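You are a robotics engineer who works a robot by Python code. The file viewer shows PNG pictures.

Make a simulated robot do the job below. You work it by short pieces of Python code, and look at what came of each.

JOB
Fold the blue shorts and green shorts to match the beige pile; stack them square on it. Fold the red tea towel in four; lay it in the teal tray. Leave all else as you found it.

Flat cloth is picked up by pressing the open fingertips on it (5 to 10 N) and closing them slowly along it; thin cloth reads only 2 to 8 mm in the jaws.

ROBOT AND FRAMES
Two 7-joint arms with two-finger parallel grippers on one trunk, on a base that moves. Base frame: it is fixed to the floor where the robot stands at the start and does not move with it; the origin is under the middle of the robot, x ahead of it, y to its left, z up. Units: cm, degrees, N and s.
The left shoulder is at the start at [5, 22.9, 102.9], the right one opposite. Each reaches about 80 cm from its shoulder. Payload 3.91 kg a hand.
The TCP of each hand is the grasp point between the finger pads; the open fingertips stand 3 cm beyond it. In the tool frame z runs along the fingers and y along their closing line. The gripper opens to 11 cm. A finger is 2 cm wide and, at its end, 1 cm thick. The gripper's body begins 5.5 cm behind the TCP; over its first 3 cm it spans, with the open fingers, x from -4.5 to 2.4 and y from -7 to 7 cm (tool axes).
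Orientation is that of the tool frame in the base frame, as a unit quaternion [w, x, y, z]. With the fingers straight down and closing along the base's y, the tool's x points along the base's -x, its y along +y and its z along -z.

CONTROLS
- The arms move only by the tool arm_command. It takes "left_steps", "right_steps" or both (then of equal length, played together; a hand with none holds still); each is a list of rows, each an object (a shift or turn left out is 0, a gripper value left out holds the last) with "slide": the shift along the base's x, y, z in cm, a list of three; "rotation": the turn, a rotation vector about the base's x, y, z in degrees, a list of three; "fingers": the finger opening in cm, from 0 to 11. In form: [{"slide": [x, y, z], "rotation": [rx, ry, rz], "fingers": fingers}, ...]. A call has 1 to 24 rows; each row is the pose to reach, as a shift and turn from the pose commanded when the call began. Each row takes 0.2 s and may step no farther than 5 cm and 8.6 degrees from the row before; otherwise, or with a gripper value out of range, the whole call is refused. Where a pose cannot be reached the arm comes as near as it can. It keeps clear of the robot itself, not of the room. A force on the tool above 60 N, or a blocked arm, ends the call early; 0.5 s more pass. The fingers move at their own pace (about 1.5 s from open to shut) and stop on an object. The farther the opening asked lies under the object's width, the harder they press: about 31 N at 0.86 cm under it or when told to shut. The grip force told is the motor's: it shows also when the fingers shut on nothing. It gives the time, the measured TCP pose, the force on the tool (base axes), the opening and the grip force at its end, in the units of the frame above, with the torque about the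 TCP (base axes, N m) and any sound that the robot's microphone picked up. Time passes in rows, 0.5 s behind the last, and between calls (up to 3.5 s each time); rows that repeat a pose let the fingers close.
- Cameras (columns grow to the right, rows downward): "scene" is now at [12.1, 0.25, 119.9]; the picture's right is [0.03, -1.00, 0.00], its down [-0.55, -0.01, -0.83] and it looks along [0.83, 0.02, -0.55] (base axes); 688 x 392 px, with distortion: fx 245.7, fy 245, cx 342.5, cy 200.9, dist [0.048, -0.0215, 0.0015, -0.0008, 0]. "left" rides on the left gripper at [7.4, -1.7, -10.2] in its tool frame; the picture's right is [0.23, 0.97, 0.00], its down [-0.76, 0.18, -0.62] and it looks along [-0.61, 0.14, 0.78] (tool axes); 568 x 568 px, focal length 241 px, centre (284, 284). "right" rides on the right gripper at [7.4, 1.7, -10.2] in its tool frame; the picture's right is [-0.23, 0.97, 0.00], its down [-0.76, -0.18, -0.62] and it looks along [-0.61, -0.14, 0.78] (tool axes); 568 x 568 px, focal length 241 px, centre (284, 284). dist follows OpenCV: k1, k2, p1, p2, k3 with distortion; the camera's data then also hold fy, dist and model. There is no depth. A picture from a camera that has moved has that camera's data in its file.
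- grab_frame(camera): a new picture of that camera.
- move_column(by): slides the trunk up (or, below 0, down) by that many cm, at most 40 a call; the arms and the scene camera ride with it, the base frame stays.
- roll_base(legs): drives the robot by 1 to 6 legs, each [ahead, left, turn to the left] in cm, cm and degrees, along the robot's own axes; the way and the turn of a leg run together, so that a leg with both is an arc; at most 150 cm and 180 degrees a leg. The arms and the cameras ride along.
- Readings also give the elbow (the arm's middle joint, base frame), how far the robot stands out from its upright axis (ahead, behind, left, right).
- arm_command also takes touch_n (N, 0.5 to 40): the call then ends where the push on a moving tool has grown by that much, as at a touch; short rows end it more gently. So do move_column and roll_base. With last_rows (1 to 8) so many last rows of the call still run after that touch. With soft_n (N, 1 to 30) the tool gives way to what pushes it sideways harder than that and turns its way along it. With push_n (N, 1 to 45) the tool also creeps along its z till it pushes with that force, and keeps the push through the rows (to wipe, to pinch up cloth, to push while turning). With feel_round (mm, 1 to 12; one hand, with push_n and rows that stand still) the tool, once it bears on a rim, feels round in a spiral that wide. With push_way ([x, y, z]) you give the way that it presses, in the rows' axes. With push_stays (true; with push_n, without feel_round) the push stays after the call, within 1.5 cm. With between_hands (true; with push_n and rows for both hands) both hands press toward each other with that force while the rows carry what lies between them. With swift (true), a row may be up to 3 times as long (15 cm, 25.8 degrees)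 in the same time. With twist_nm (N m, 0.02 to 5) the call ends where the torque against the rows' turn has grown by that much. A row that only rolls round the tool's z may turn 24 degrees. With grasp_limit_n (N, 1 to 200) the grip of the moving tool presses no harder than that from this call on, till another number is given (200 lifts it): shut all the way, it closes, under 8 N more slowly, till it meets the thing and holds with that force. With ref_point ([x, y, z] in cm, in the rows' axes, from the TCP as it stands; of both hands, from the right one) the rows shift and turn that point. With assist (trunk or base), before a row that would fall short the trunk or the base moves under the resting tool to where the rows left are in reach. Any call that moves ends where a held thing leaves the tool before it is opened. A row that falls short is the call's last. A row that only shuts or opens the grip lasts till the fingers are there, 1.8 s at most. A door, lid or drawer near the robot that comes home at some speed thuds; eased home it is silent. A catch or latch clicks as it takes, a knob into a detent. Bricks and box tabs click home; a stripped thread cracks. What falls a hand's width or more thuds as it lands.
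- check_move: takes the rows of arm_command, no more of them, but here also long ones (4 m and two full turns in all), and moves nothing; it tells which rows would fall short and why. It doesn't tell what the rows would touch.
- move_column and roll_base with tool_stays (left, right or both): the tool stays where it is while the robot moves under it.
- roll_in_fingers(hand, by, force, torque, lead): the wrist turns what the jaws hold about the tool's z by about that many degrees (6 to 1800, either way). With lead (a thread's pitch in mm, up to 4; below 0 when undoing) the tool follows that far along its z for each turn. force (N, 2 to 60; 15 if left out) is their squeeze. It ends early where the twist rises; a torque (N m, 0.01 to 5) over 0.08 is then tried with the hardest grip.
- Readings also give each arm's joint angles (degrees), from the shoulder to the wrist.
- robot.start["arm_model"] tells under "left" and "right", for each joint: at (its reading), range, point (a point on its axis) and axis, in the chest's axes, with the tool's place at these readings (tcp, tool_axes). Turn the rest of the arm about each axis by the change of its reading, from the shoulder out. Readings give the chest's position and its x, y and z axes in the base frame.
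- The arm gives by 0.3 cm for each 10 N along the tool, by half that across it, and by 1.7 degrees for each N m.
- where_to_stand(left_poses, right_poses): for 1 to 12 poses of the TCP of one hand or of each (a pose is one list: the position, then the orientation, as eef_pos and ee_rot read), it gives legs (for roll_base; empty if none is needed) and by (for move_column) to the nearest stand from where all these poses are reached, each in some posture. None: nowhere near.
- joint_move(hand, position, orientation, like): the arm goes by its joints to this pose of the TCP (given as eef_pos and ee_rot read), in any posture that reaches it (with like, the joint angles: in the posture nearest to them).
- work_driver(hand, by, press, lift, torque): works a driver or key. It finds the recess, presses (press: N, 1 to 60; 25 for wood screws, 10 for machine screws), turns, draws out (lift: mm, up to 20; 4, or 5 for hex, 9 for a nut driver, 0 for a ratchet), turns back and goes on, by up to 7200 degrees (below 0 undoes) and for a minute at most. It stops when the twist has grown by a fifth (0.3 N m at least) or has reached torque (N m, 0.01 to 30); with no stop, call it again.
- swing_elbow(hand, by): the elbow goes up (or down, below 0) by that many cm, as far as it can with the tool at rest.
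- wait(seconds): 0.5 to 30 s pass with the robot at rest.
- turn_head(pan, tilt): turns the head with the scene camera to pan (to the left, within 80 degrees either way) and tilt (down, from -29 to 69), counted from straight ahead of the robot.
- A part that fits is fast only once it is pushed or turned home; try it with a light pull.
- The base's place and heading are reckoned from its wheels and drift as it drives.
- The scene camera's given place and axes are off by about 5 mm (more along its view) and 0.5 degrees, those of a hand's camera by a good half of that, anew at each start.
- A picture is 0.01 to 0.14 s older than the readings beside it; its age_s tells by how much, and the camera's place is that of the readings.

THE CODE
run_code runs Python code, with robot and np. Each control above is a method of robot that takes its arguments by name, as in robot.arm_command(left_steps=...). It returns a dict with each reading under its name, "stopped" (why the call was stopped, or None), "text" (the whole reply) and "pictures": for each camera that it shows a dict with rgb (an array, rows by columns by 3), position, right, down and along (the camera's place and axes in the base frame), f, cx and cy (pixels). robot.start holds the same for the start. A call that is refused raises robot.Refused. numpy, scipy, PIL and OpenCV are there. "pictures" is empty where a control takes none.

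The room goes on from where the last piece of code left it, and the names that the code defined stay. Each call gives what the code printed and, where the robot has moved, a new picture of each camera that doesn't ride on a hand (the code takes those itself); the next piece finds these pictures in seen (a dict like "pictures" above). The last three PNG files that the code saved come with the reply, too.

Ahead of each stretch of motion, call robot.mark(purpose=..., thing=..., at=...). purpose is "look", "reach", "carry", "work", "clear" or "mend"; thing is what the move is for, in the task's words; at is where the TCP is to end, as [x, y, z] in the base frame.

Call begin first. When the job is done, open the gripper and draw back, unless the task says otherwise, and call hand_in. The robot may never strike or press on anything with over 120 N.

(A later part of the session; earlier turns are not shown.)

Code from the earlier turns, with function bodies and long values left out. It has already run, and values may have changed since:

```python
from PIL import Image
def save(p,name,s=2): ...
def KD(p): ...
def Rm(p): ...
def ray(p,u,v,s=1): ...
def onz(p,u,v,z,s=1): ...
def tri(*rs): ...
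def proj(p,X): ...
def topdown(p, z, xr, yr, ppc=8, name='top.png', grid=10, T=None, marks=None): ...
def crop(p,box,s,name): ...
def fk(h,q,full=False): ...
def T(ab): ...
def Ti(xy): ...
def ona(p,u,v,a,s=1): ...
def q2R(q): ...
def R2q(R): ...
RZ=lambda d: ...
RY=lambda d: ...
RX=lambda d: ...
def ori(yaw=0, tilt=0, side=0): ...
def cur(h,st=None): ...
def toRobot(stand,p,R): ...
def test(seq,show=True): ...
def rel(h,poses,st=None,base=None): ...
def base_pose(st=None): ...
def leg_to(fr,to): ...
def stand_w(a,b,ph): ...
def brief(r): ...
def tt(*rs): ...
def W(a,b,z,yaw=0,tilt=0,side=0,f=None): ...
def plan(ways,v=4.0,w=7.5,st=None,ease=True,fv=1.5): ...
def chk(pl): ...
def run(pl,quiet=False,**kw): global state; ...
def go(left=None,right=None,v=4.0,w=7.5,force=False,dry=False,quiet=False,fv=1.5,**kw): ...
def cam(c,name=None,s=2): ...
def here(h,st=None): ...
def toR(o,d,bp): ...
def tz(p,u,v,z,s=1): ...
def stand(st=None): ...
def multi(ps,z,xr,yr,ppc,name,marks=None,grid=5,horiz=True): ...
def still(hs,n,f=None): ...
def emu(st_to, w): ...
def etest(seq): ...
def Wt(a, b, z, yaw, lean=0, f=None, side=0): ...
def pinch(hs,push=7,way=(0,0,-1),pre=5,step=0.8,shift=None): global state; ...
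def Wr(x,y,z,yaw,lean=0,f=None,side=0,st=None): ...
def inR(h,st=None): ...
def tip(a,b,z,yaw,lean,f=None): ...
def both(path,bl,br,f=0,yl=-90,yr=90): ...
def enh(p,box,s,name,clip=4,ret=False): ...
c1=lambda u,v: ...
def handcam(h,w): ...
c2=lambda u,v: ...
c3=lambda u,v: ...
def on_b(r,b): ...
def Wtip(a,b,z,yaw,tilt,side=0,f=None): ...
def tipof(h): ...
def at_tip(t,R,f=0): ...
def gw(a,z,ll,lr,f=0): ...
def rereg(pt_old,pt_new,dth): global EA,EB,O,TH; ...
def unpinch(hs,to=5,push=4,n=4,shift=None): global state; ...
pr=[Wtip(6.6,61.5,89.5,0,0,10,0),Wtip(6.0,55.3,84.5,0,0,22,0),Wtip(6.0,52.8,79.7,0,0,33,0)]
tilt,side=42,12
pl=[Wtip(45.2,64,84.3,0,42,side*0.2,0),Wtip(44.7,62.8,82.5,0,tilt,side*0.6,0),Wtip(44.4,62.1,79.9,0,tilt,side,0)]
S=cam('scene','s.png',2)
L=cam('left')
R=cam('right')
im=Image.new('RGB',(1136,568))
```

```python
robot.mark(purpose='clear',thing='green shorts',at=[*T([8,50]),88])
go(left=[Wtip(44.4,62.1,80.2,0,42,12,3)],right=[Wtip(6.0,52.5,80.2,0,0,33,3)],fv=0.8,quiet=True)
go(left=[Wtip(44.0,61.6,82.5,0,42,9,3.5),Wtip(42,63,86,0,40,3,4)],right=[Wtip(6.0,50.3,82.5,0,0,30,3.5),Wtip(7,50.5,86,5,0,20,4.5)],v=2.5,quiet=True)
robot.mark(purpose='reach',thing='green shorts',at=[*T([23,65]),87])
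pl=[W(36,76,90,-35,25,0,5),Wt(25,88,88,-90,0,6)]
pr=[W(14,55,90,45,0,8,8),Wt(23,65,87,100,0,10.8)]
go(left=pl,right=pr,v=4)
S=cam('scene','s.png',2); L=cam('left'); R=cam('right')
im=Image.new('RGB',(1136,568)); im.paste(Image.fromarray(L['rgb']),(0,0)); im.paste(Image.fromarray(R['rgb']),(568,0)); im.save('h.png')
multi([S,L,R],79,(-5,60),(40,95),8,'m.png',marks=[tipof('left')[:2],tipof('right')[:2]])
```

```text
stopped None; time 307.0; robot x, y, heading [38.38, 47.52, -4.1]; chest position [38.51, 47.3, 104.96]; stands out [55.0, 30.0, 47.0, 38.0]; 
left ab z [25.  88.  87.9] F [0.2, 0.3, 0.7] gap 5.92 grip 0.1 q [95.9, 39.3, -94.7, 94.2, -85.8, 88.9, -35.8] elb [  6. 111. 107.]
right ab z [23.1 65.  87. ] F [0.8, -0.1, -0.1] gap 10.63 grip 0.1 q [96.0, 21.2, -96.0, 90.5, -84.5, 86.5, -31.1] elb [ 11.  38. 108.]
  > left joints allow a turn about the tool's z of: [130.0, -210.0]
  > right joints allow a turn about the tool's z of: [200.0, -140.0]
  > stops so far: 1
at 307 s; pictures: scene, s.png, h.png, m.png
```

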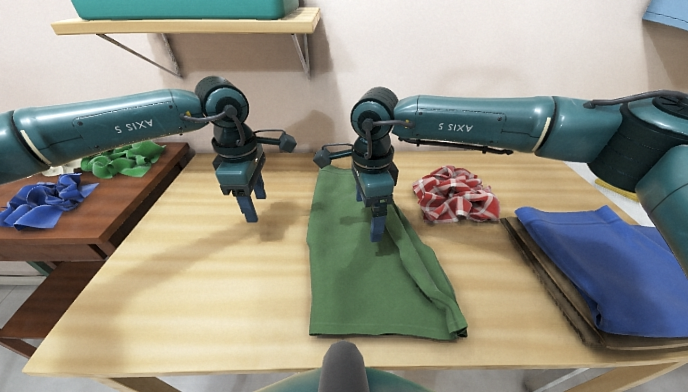

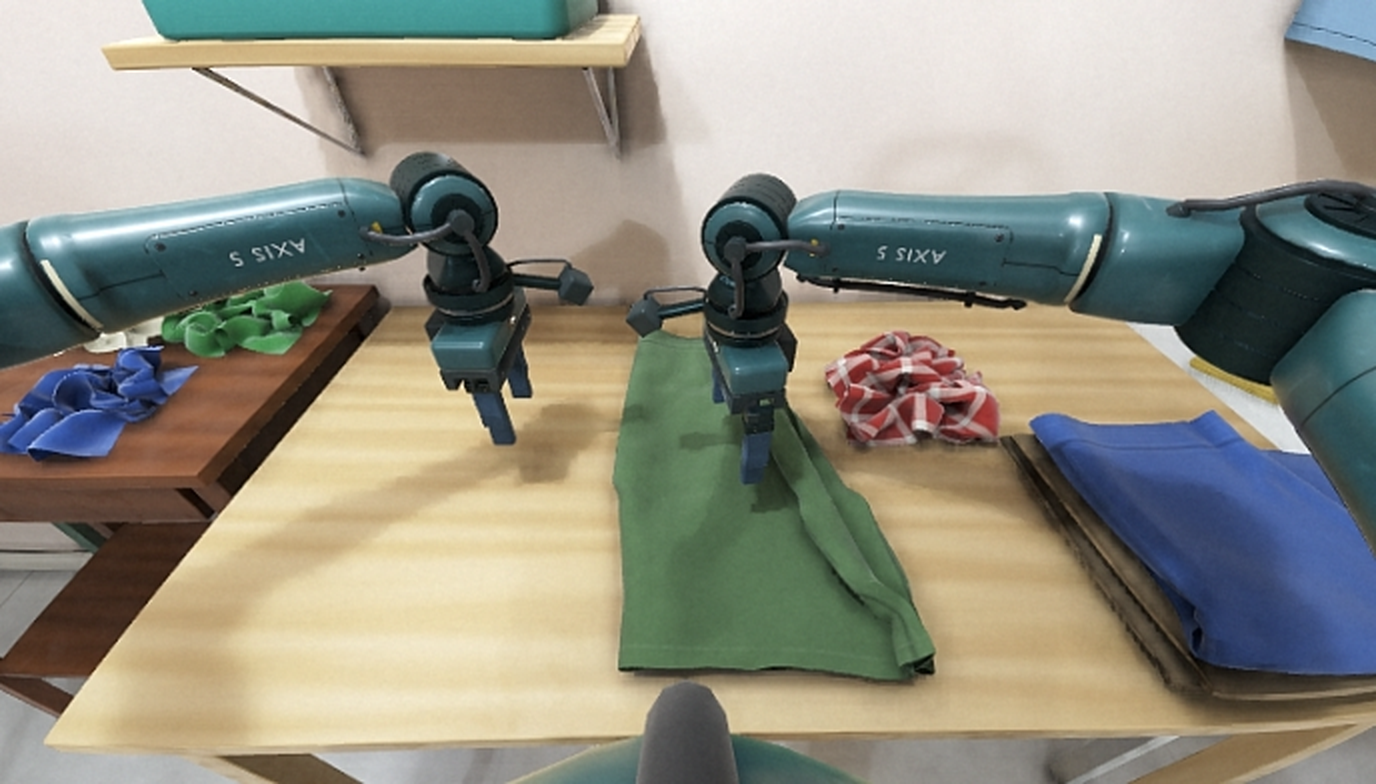

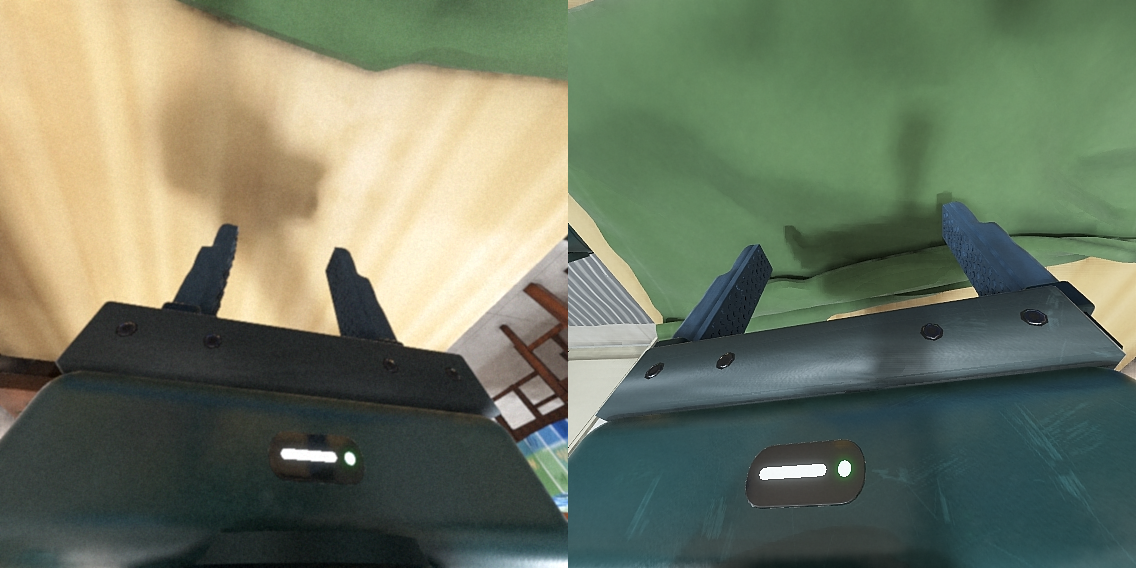

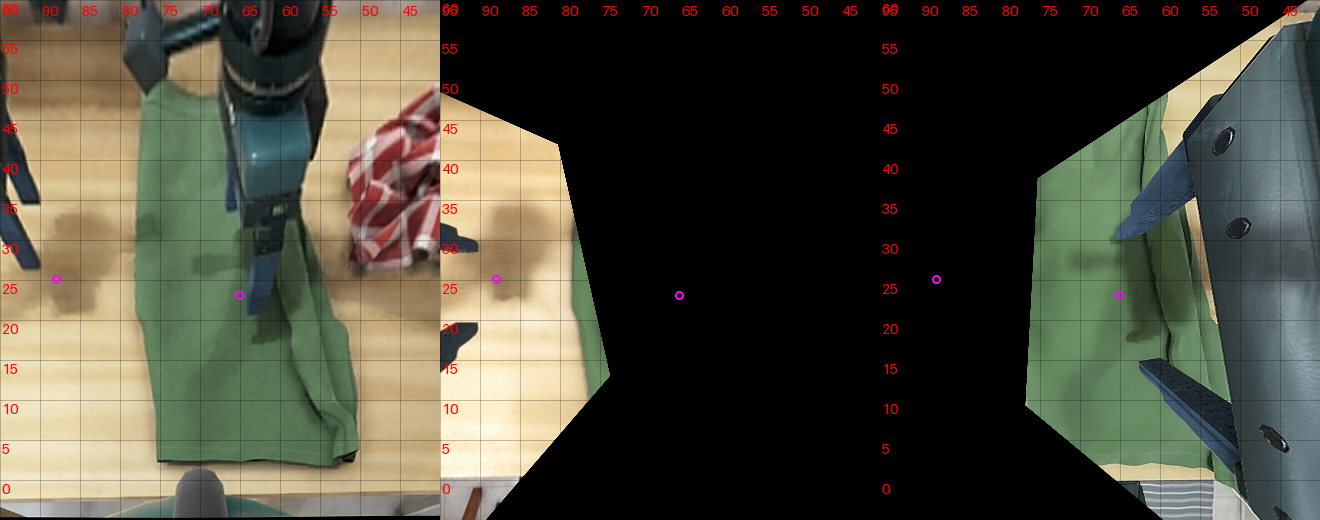

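```python
robot.mark(purpose='work',thing='green shorts',at=[*T([21,53]),81.7])
go(right=[Wt(23,64,81.7,104,0,10.8)],v=3,quiet=True)
go(right=[Wt(23.8,60,81.7,104,0,10.8),Wt(24.5,56,81.7,104,0,10.8),Wt(24.5,53.3,81.9,104,0,10.8)],v=1.5)
go(right=[Wt(24.5,52.8,84.5,104,0,10.8),Wt(24.5,55,87.5,97,0,8)],v=2.5,quiet=True)
S=cam('scene','s.png',2); R=cam('right'); save(R,'h.png',1.5)
multi([S,R],79,(-5,60),(40,95),10,'m.png',marks=[tipof('right')[:2]])
```

```text
stopped None; time 310.3; robot x, y, heading [38.38, 47.52, -4.1]; chest position [38.51, 47.31, 104.96]; stands out [56.0, 30.0, 47.0, 47.0]; 
left ab z [25.  88.  87.9] F [0.0, 0.3, 0.8] gap 5.92 grip 0.0 q [95.9, 39.2, -94.7, 94.1, -85.8, 88.9, -35.7] elb [  6. 111. 107.]
right ab z [24.5 53.3 82. ] F [0.5, 0.4, 0.6] gap 10.63 grip 0.1 q [91.2, 38.6, -98.8, 95.1, -89.6, 81.7, -47.4] elb [  6.  29. 105.]
  > right joints allow a turn about the tool's z of: [220.0, -120.0]
  > stops so far: 1
at 312 s; pictures: scene, s.png, h.png, m.png
```

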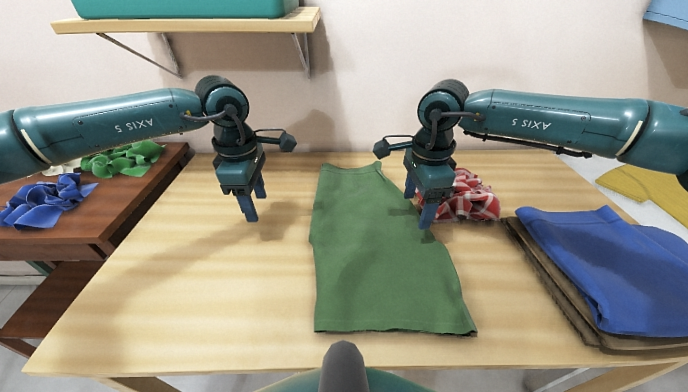

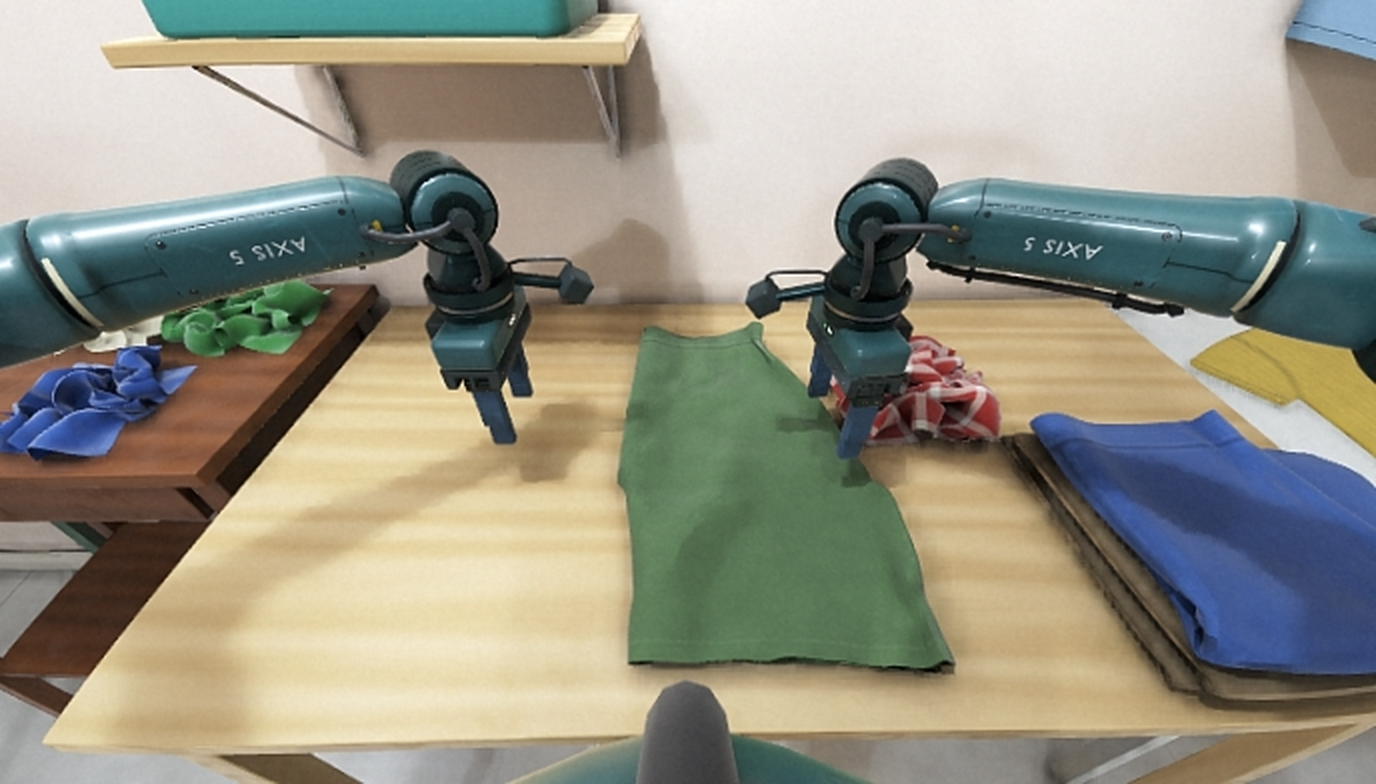

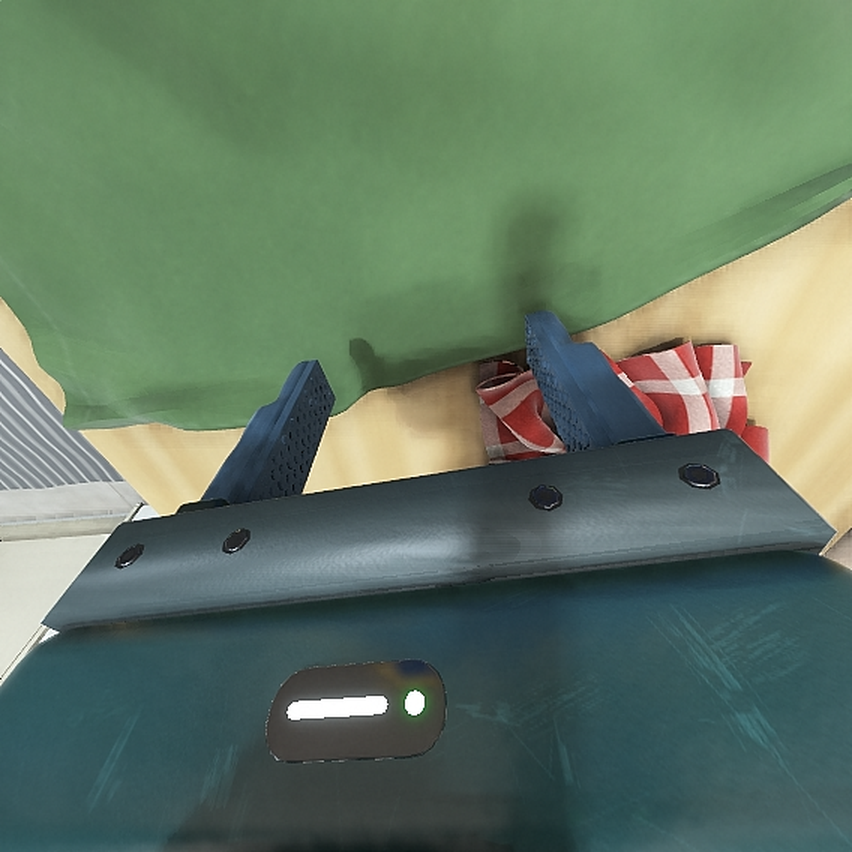

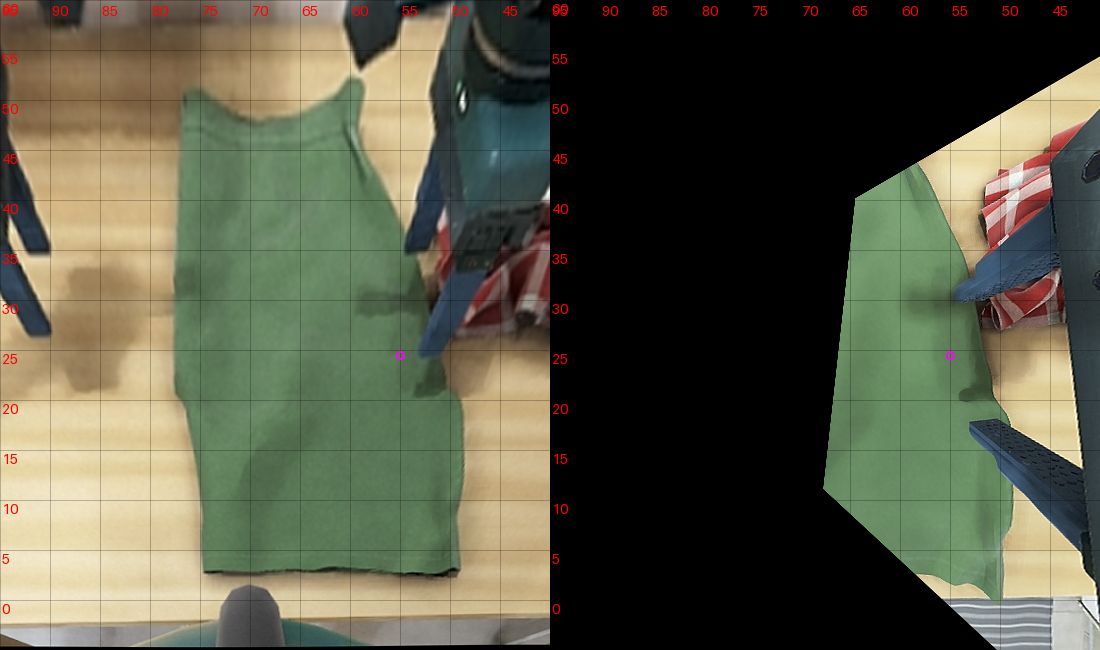

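```python
multi([S],82.3,(-8,35),(-5,45),12,'m.png')
for bl,br,sd in [(75.7,54.6,0),(75.7,54.6,3),(75.7,54.6,5)]:
    pl=[Wt(24.5,bl,84.5,-90,0,6,-sd),Wt(24.5,bl,81.3,-90,0,6,-sd)]; pr=[Wt(24.5,br,84.5,90,0,6,sd),Wt(24.5,br,81.3,90,0,6,sd)]
    print(bl,br,sd,chk(plan({'left':pl,'right':pr},3,7.5))[:200])
```

```text
75.7 54.6 0 every row is in reach
75.7 54.6 3 every row is in reach
75.7 54.6 5 every row is in reach
at 312 s; pictures: scene, m.png
```

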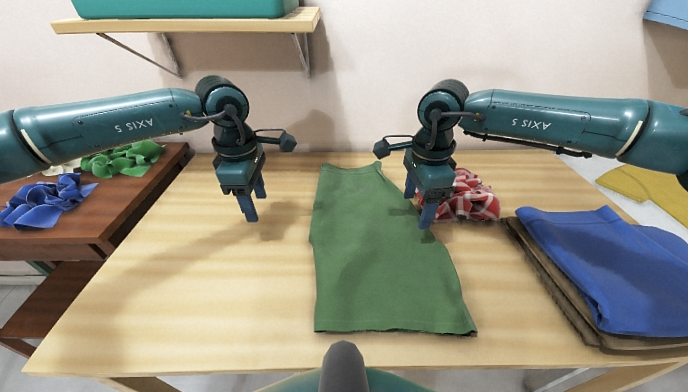

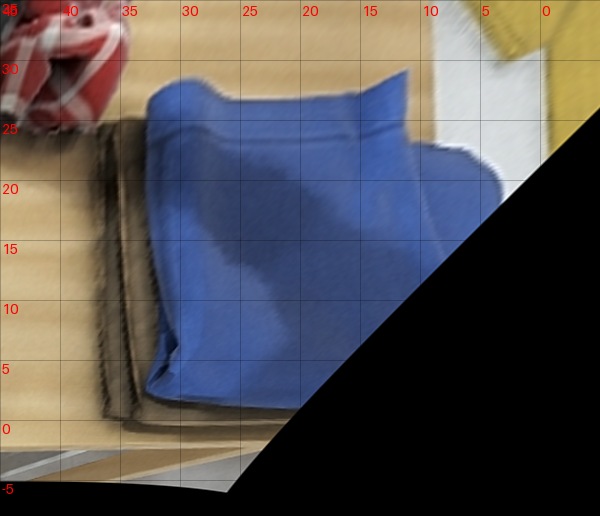

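```python
robot.mark(purpose='reach',thing='green shorts',at=[*T([24.6,75.6]),81.3])
bl,br,sd=75.6,54.5,2
pl=[Wt(24.7,bl+1,85,-90,0,6,-sd),Wt(24.7,bl,81.9,-90,0,6,-sd)]; pr=[Wt(24.7,br,85,90,0,6,sd),Wt(24.7,br,81.9,90,0,6,sd)]
go(left=pl,right=pr,v=3,quiet=True)
state=robot.arm_command(**still(['left','right'],6),push_n=8,push_way=[0,0,-1]); brief(state)
L0=cam('left'); R0_=cam('right')
pinch(['left','right'],push=8,pre=0,step=0.9)
L=cam('left'); R=cam('right')
im=Image.new('RGB',(1136,1136)); im.paste(Image.fromarray(L0['rgb']),(0,0)); im.paste(Image.fromarray(R0_['rgb']),(568,0)); im.paste(Image.fromarray(L['rgb']),(0,568)); im.paste(Image.fromarray(R['rgb']),(568,568)); im.save('h.png')
S=cam('scene','s.png',2)
```

```text
stopped None; time 314.9; robot x, y, heading [38.39, 47.52, -4.1]; chest position [38.44, 47.31, 104.89]; stands out [54.0, 30.0, 38.0, 47.0]; 
left ab z [24.6 75.5 81.3] F [0.1, -1.3, 6.5] gap 5.92 grip 0.0 q [88.2, 21.4, -96.0, 86.8, -90.5, 81.2, -24.8] elb [ 10. 102. 104.]
right ab z [24.7 54.5 81.3] F [0.6, -1.1, 7.7] gap 5.89 grip 0.1 q [90.6, 37.2, -99.3, 94.0, -89.0, 79.4, -33.1] elb [  7.  30. 105.]
  > left joints allow a turn about the tool's z of: [140.0, -190.0]
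  > right joints allow a turn about the tool's z of: [200.0, -130.0]
  > stops so far: 1
stopped None; time 318.4; robot x, y, heading [38.38, 47.52, -4.1]; chest position [38.42, 47.31, 104.88]; stands out [54.0, 30.0, 38.0, 47.0]; 
left ab z [24.7 75.5 81.3] F [-0.9, -2.4, 6.4] gap 0.65 grip 25.1 q [88.1, 21.3, -95.8, 86.4, -90.1, 81.3, -25.2] elb [ 10. 102. 104.]
right ab z [24.7 54.6 81.3] F [0.1, 0.0, 9.2] gap 0.62 grip 23.4 q [90.5, 37.3, -99.1, 94.3, -89.1, 79.2, -33.0] elb [  7.  30. 105.]
  > left joints allow a turn about the tool's z of: [140.0, -190.0]
  > right joints allow a turn about the tool's z of: [200.0, -130.0]
  > stops so far: 1
at 318 s; pictures: scene, h.png, s.png
```

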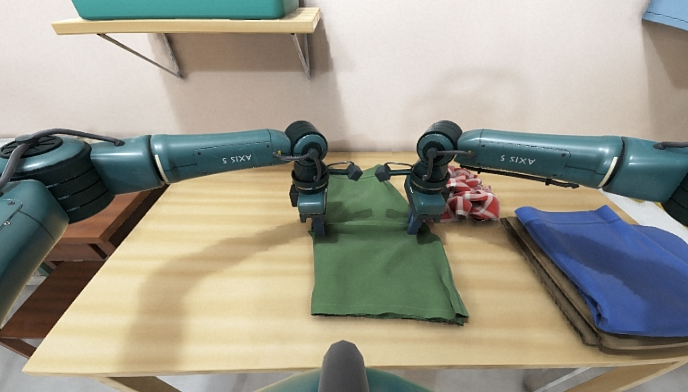

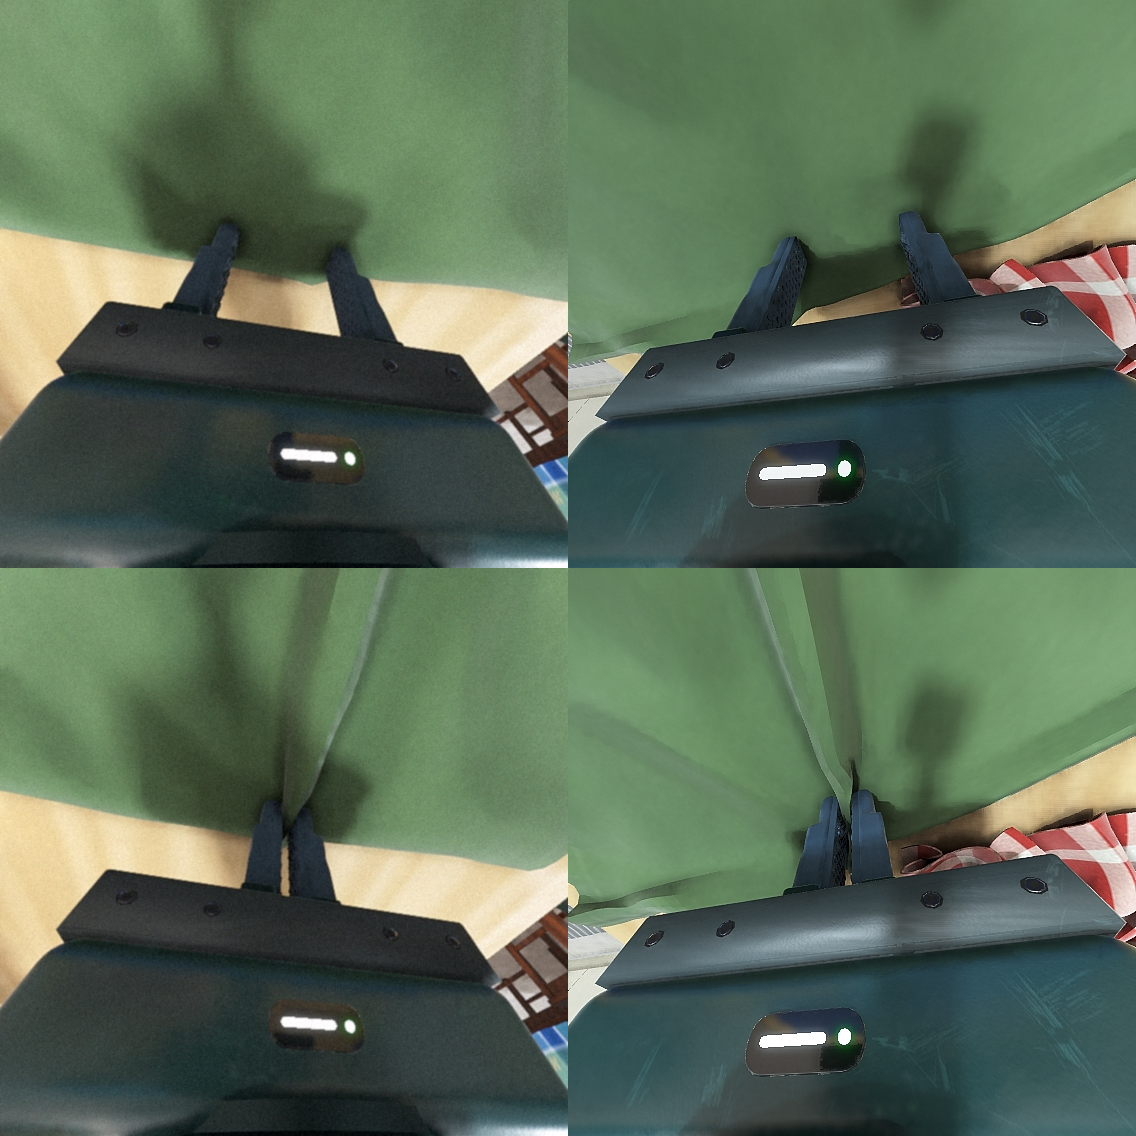

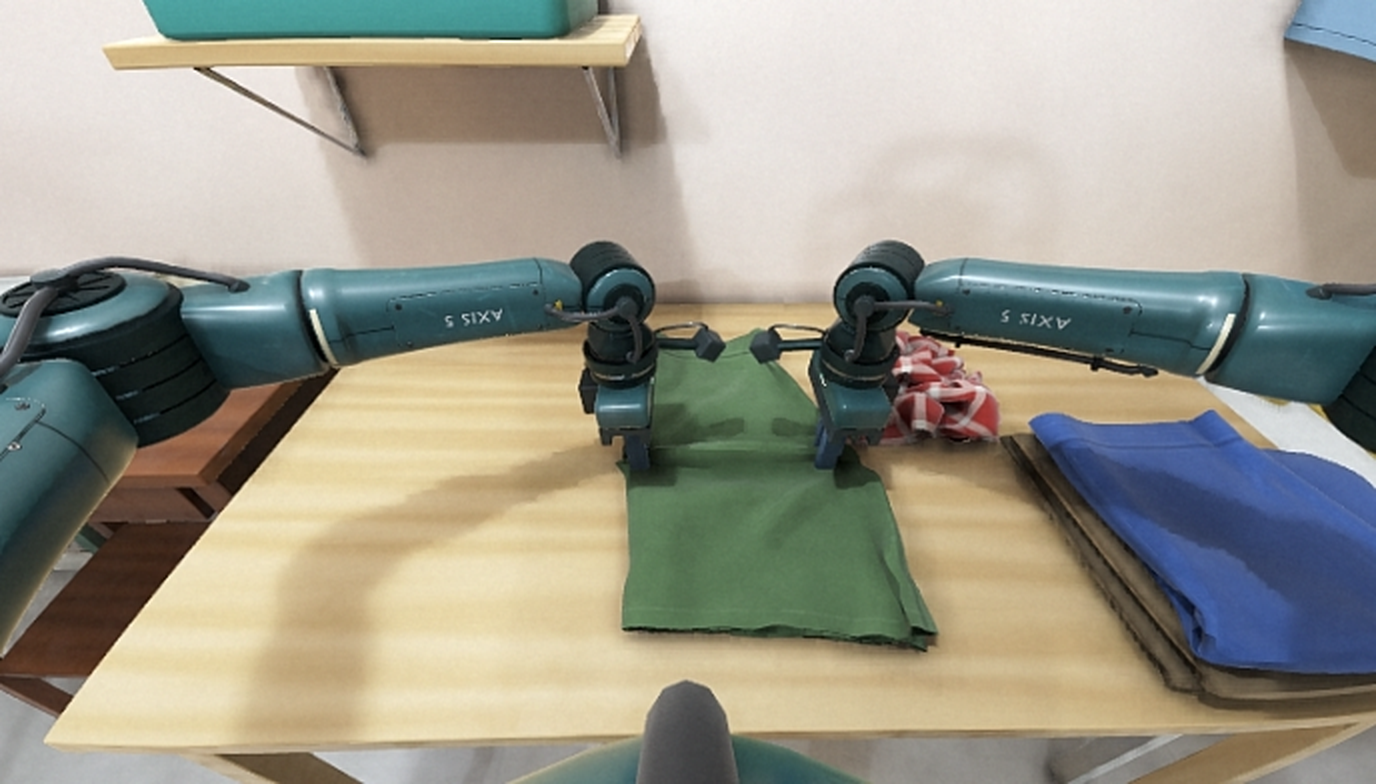

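```python
robot.mark(purpose='work',thing='green shorts',at=[*T([24,75.6]),112])
pl=[Wt(24.7,75.6,88,-90,2,0,-2),Wt(24.5,75.6,100,-90,15,0,-2),Wt(24,75.6,112,-90,30,0,-2)]
pr=[Wt(24.7,54.4,88,90,2,0,2),Wt(24.5,54.3,100,90,15,0,2),Wt(24,54.3,112,90,30,0,2)]
go(left=pl,right=pr,v=3.0)
S=cam('scene','s.png',2); L=cam('left'); R=cam('right')
im=Image.new('RGB',(1136,568)); im.paste(Image.fromarray(L['rgb']),(0,0)); im.paste(Image.fromarray(R['rgb']),(568,0)); im.save('h.png')
```

```text
stopped None; time 321.2; robot x, y, heading [38.38, 47.52, -4.1]; chest position [38.55, 47.32, 105.02]; stands out [51.0, 30.0, 40.0, 48.0]; 
left ab z [ 23.9  75.7 111.7] F [0.2, -3.8, -0.4] gap 0.65 grip 24.8 q [118.4, 23.8, -82.1, 95.2, -90.1, 95.7, -17.7] elb [  6. 104. 119.]
right ab z [ 24.   54.3 111.5] F [1.0, 3.8, -1.5] gap 0.56 grip 29.1 q [119.3, 41.2, -83.4, 102.8, -88.1, 94.6, -27.2] elb [  2.  28. 117.]
  > left joints allow a turn about the tool's z of: [150.0, -190.0]
  > right joints allow a turn about the tool's z of: [200.0, -140.0]
  > stops so far: 1
at 322 s; pictures: scene, s.png, h.png
```

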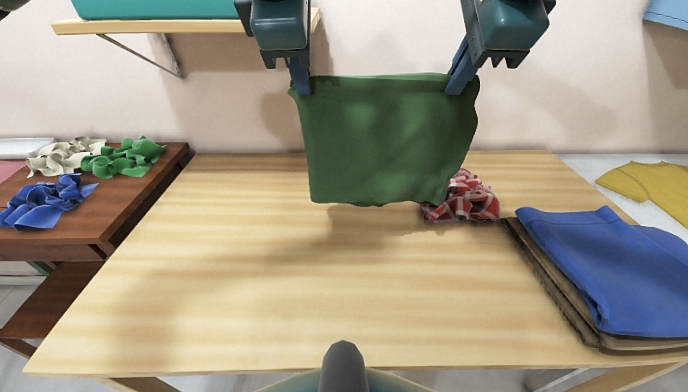

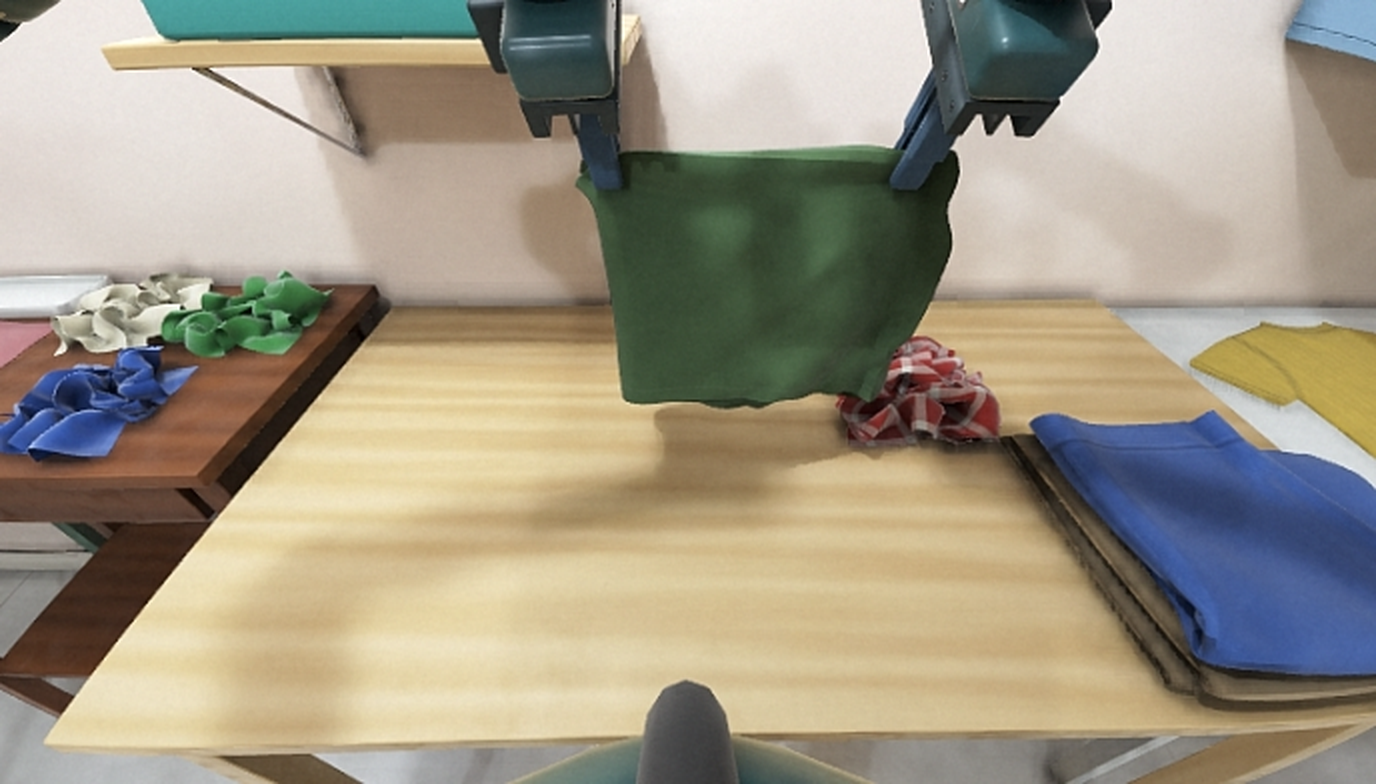

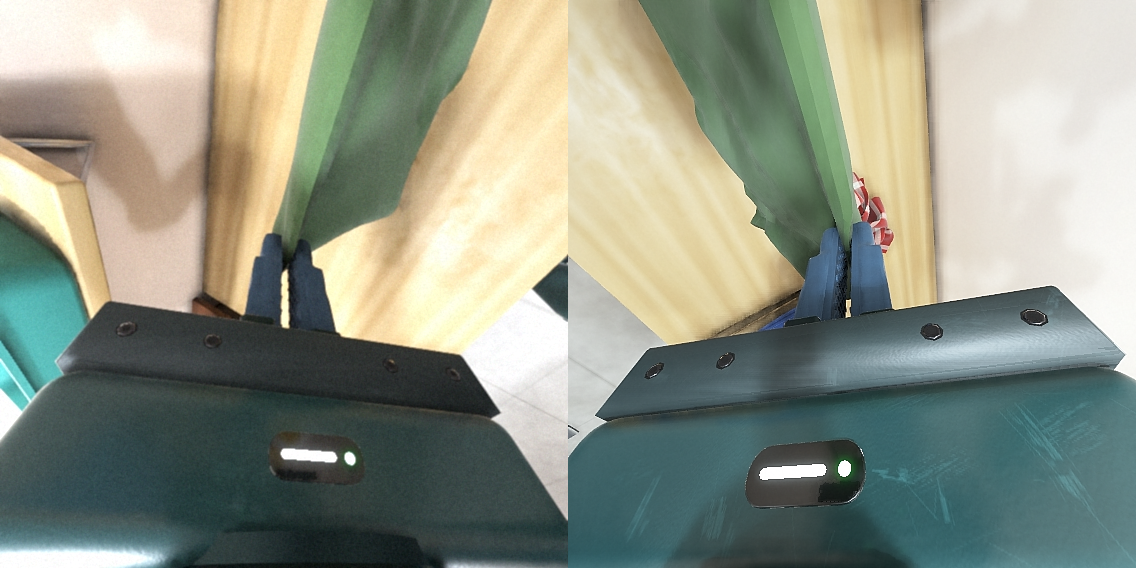

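```python
robot.mark(purpose='carry',thing='green shorts',at=[*T([6,24]),112])
state=robot.roll_base(legs=[leg_to(base_pose(),stand_w(-42.3,19.5,0.0))]); brief(state); print(stand())
S=cam('scene','s.png',2); L=cam('left'); R=cam('right')
im=Image.new('RGB',(1136,568)); im.paste(Image.fromarray(L['rgb']),(0,0)); im.paste(Image.fromarray(R['rgb']),(568,0)); im.save('h.png')
multi([S,L,R],82.3,(-8,35),(-5,45),9,'m.png')
```

```text
stopped None; time 327.2; robot x, y, heading [18.04, -2.71, -3.8]; chest position [17.82, -3.03, 104.99]; stands out [51.0, 30.0, 40.0, 48.0]; 
left ab z [  6.8  24.2 111.7] F [0.0, -3.6, -0.3] gap 0.65 grip 24.6 q [118.4, 23.8, -82.1, 95.2, -90.1, 95.7, -17.7] elb [-11.  52. 119.]
right ab z [  6.9   2.8 111.5] F [0.8, 3.3, -1.4] gap 0.56 grip 29.5 q [119.3, 41.1, -83.4, 102.8, -88.1, 94.7, -27.2] elb [-14. -23. 117.]
  > stops so far: 1
[-41.02462003  18.70608918   0.2       ]
at 328 s; pictures: scene, s.png, h.png, m.png
```

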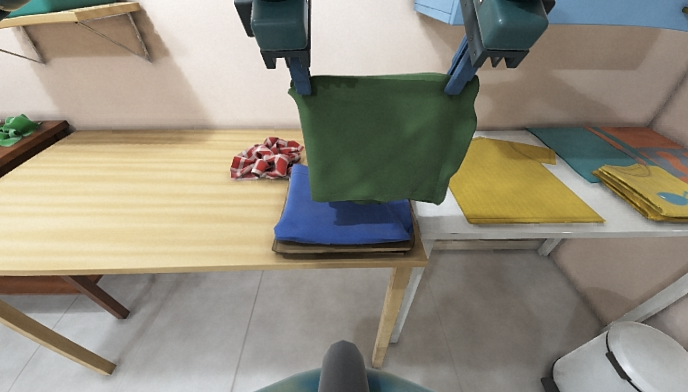

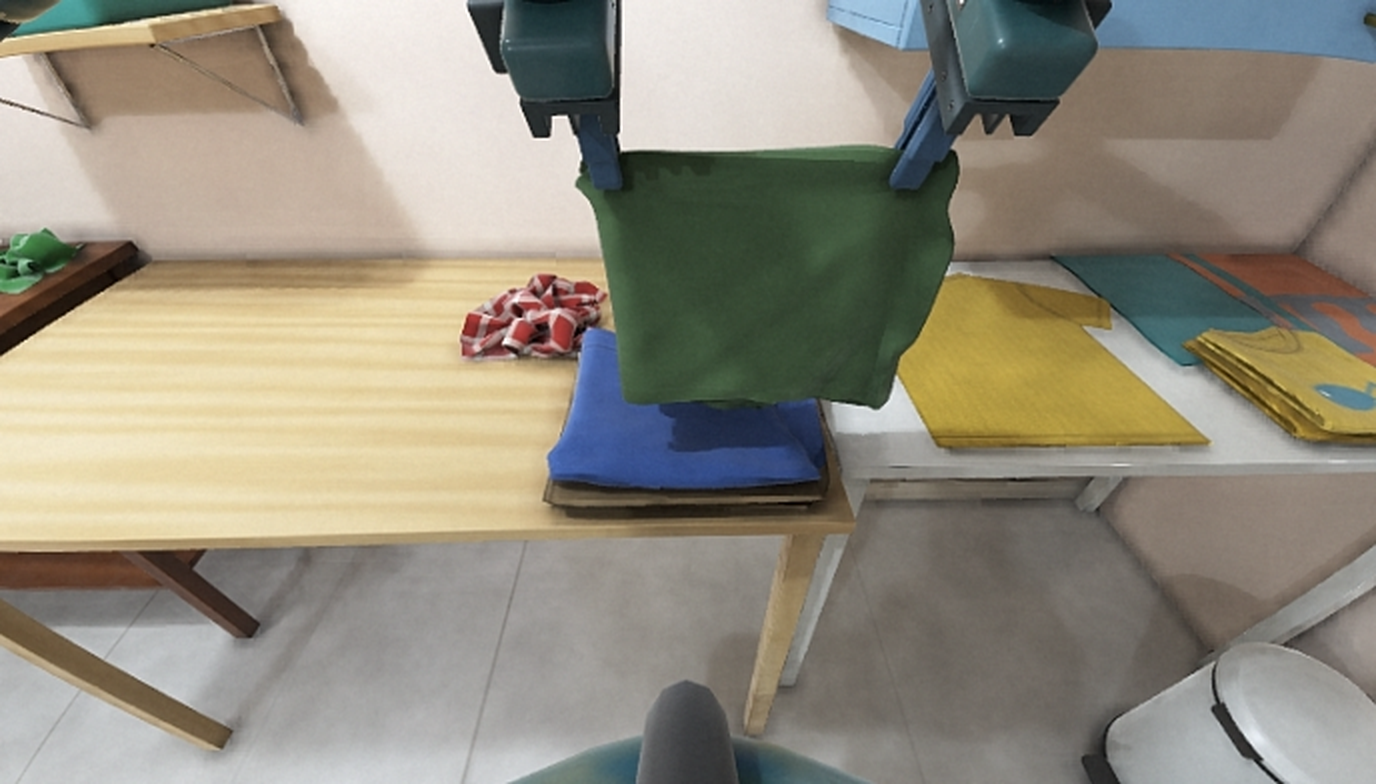

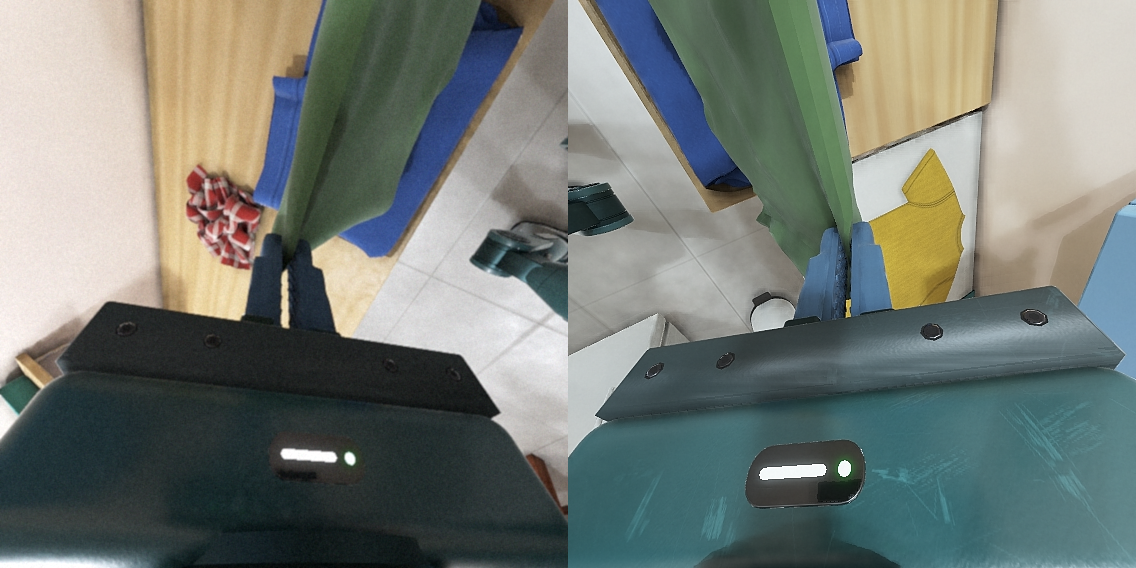

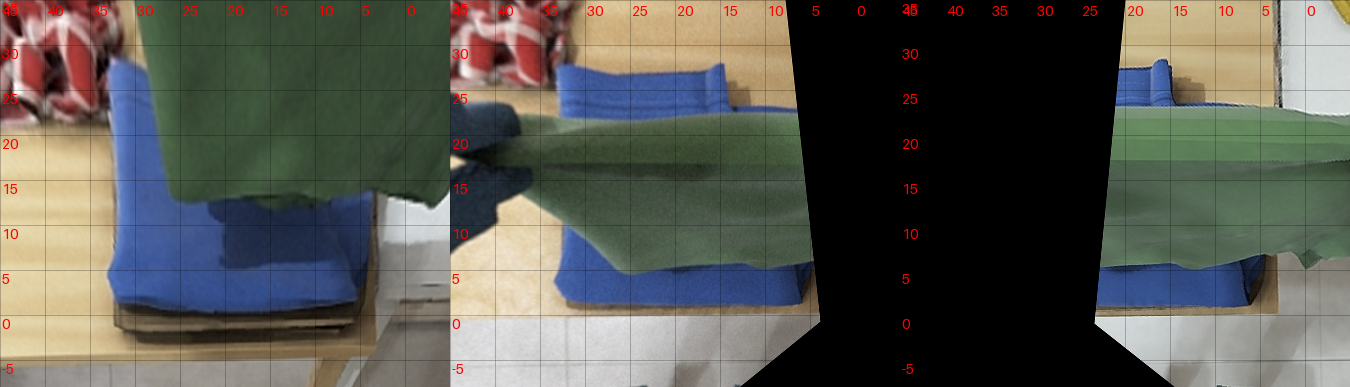

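```python
BL,BR=30.3,9.2
def both2(path,bl,br,f=0,sd=2):
    def tp(a,b,z,yaw,l,s):
        p,Rr,_=Wt(a,b,z,yaw,l,f,s); return (p-Rr.apply([0,0,3]),Rr,f)
    return dict(left=[tp(a,bl,z,-90,l,-sd) for a,z,l in path],right=[tp(a,br,z,90,l,sd) for a,z,l in path])
print(tipof('left'),tipof('right'))
BL,BR=30.2,9.3
robot.mark(purpose='carry',thing='green shorts',at=[*T([2.2,BL]),86.7])
go(**both2([(18,109,33),(28,108,35)],BL,BR),v=3.0)
S=cam('scene','s.png',2); L=cam('left'); R=cam('right')
im=Image.new('RGB',(1136,568)); im.paste(Image.fromarray(L['rgb']),(0,0)); im.paste(Image.fromarray(R['rgb']),(568,0)); im.save('h.png')
multi([S,L,R],82.3,(-8,35),(-5,45),9,'m.png')
go(**both2([(25,103.2,38),(18.5,98.3,42),(11.8,92.3,46),(4.5,84.7,50)],BL,BR),v=2.5,dry=True);
```

```text
[  8.26195355  24.16069137 109.07116659] [  8.38933299   2.92736653 108.93784764]
stopped None; time 330.9; robot x, y, heading [18.04, -2.68, -3.8]; chest position [17.84, -2.97, 105.0]; stands out [70.0, 30.0, 35.0, 34.0]; 
left ab z [ 26.3  30.3 110.4] F [0.1, -0.1, -0.3] gap 0.65 grip 24.9 q [110.3, 13.6, -85.6, 50.3, -99.9, 80.5, -52.5] elb [ -8.  47. 116.]
right ab z [ 26.2   9.3 110.5] F [0.7, 0.1, -1.3] gap 0.56 grip 29.7 q [111.3, 11.5, -87.7, 49.9, -99.0, 80.0, -49.9] elb [ -7.  -8. 116.]
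  > left joints allow a turn about the tool's z of: [120.0, -230.0]
  > right joints allow a turn about the tool's z of: [220.0, -120.0]
  > stops so far: 1
CHECK 15 every row is in reach
at 332 s; pictures: scene, s.png, h.png, m.png
```

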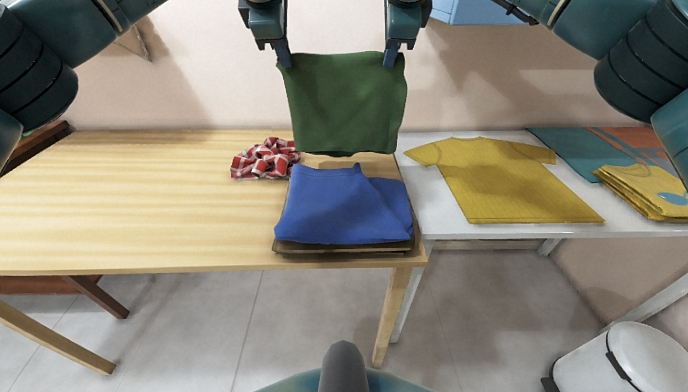

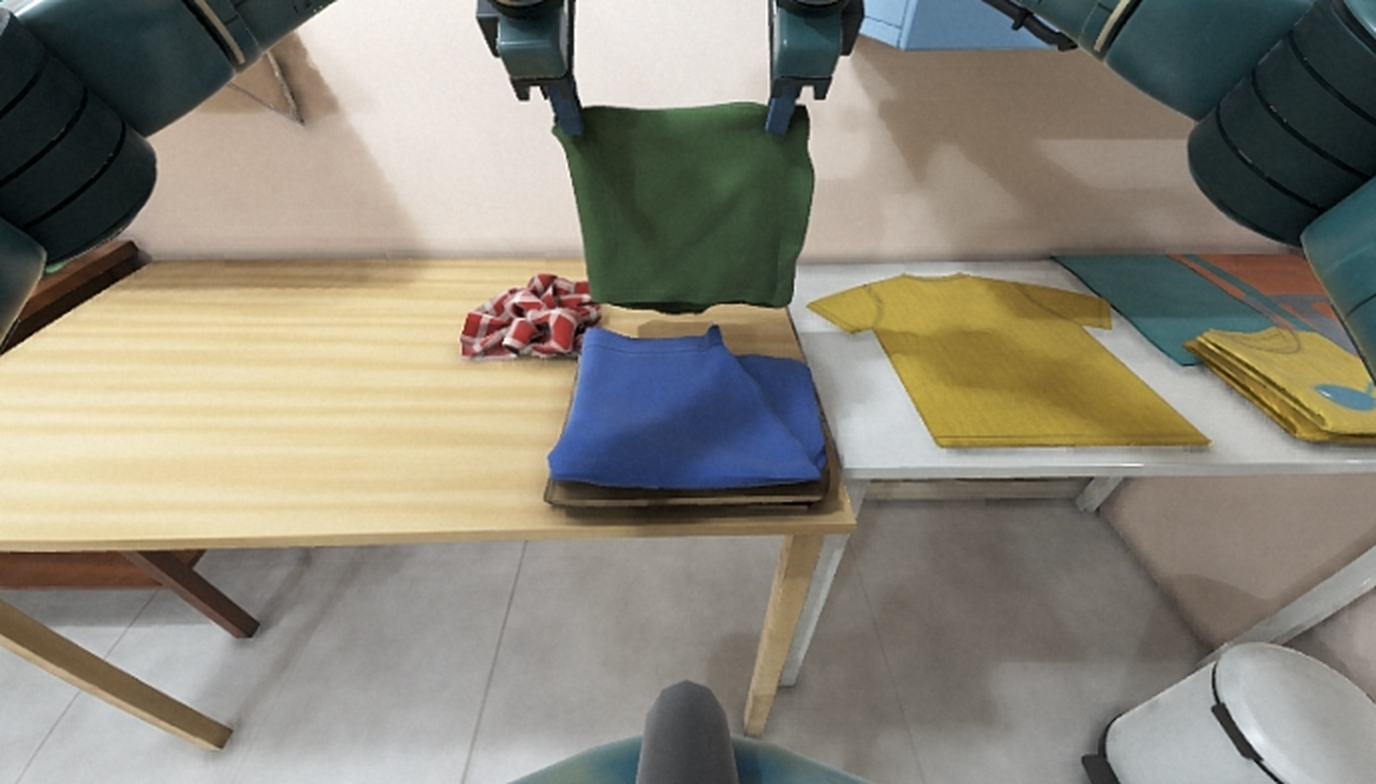

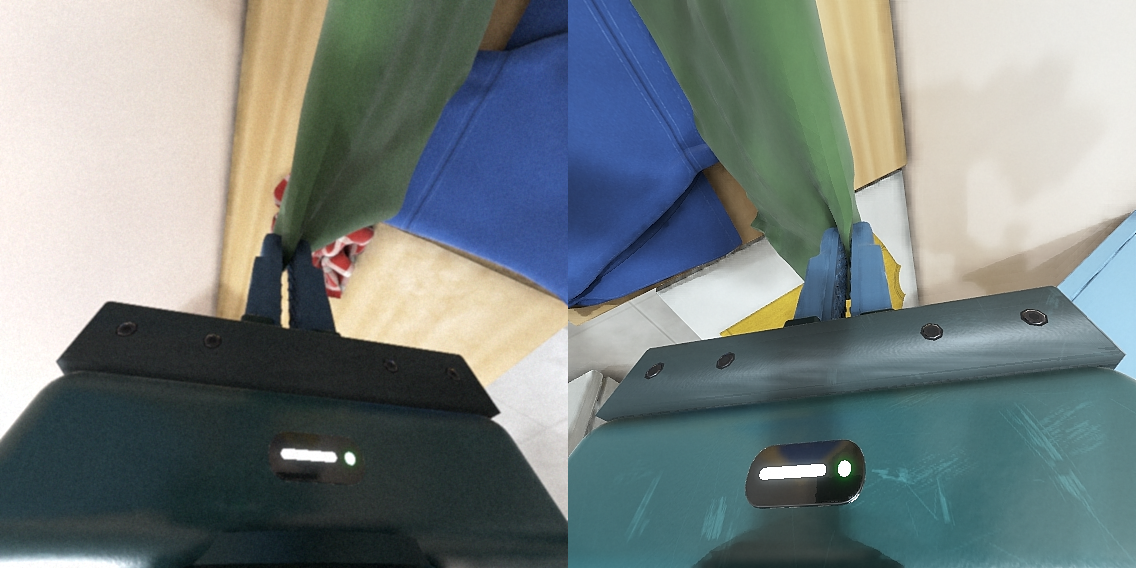

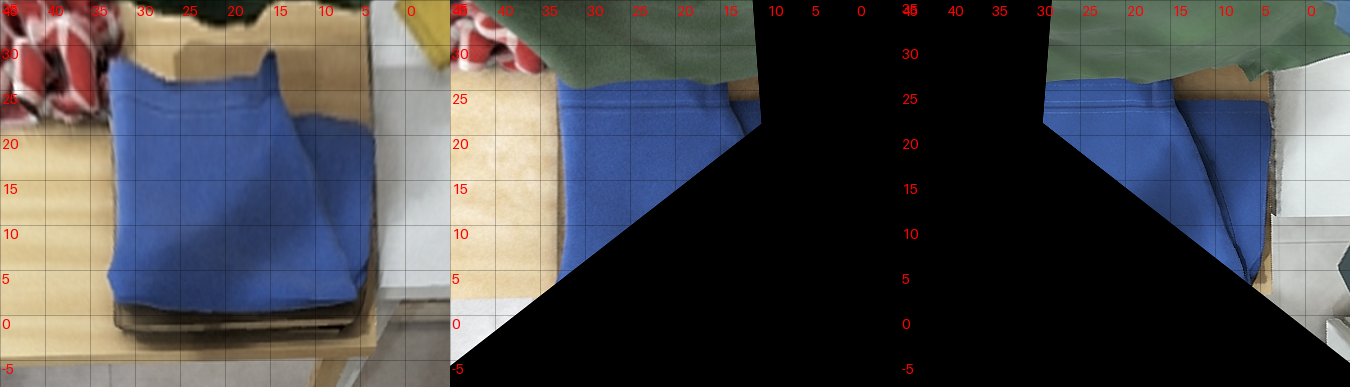

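```python
def on_a(p,u,v,a):
    x1=np.r_[tz(p,u,v,80),80]; x2=np.r_[tz(p,u,v,100),100]; t=(a-x1[0])/(x2[0]-x1[0]); return (x1+t*(x2-x1)).round(1)
print(on_a(S,298,151,27.5),on_a(S,395,152,27.5),on_a(S,348,156,28.5))
go(**both2([(25.2,103.6,38),(18.8,98.5,42),(12,92.4,46),(4.5,84.9,50)],BL,BR),v=2.5)
S=cam('scene','s.png',2); L=cam('left'); R=cam('right')
im=Image.new('RGB',(1136,568)); im.paste(Image.fromarray(L['rgb']),(0,0)); im.paste(Image.fromarray(R['rgb']),(568,0)); im.save('h.png')
multi([S,L,R],84,(-8,35),(-5,45),9,'m.png')
```

```text
[27.5 30.8 86.9] [27.5  5.1 86.7] [28.5 17.5 84.8]
stopped None; time 335.0; robot x, y, heading [18.04, -2.68, -3.8]; chest position [17.85, -2.94, 105.17]; stands out [47.0, 30.0, 48.0, 45.0]; 
left ab z [ 2.1 30.3 86.9] F [1.0, -0.8, 1.4] gap 0.65 grip 25.2 q [91.1, 40.2, -105.5, 135.3, -150.1, 86.0, 13.8] elb [-12.  60. 105.]
right ab z [ 2.2  9.2 86.9] F [1.5, 1.3, -0.2] gap 0.56 grip 29.6 q [94.4, 34.5, -108.2, 133.5, -147.5, 87.1, 18.4] elb [ -9. -20. 107.]
  > left joints allow a turn about the tool's z of: [220.0, -190.0]
  > right joints allow a turn about the tool's z of: [180.0, -230.0]
  > stops so far: 1
at 335 s; pictures: scene, s.png, h.png, m.png
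```

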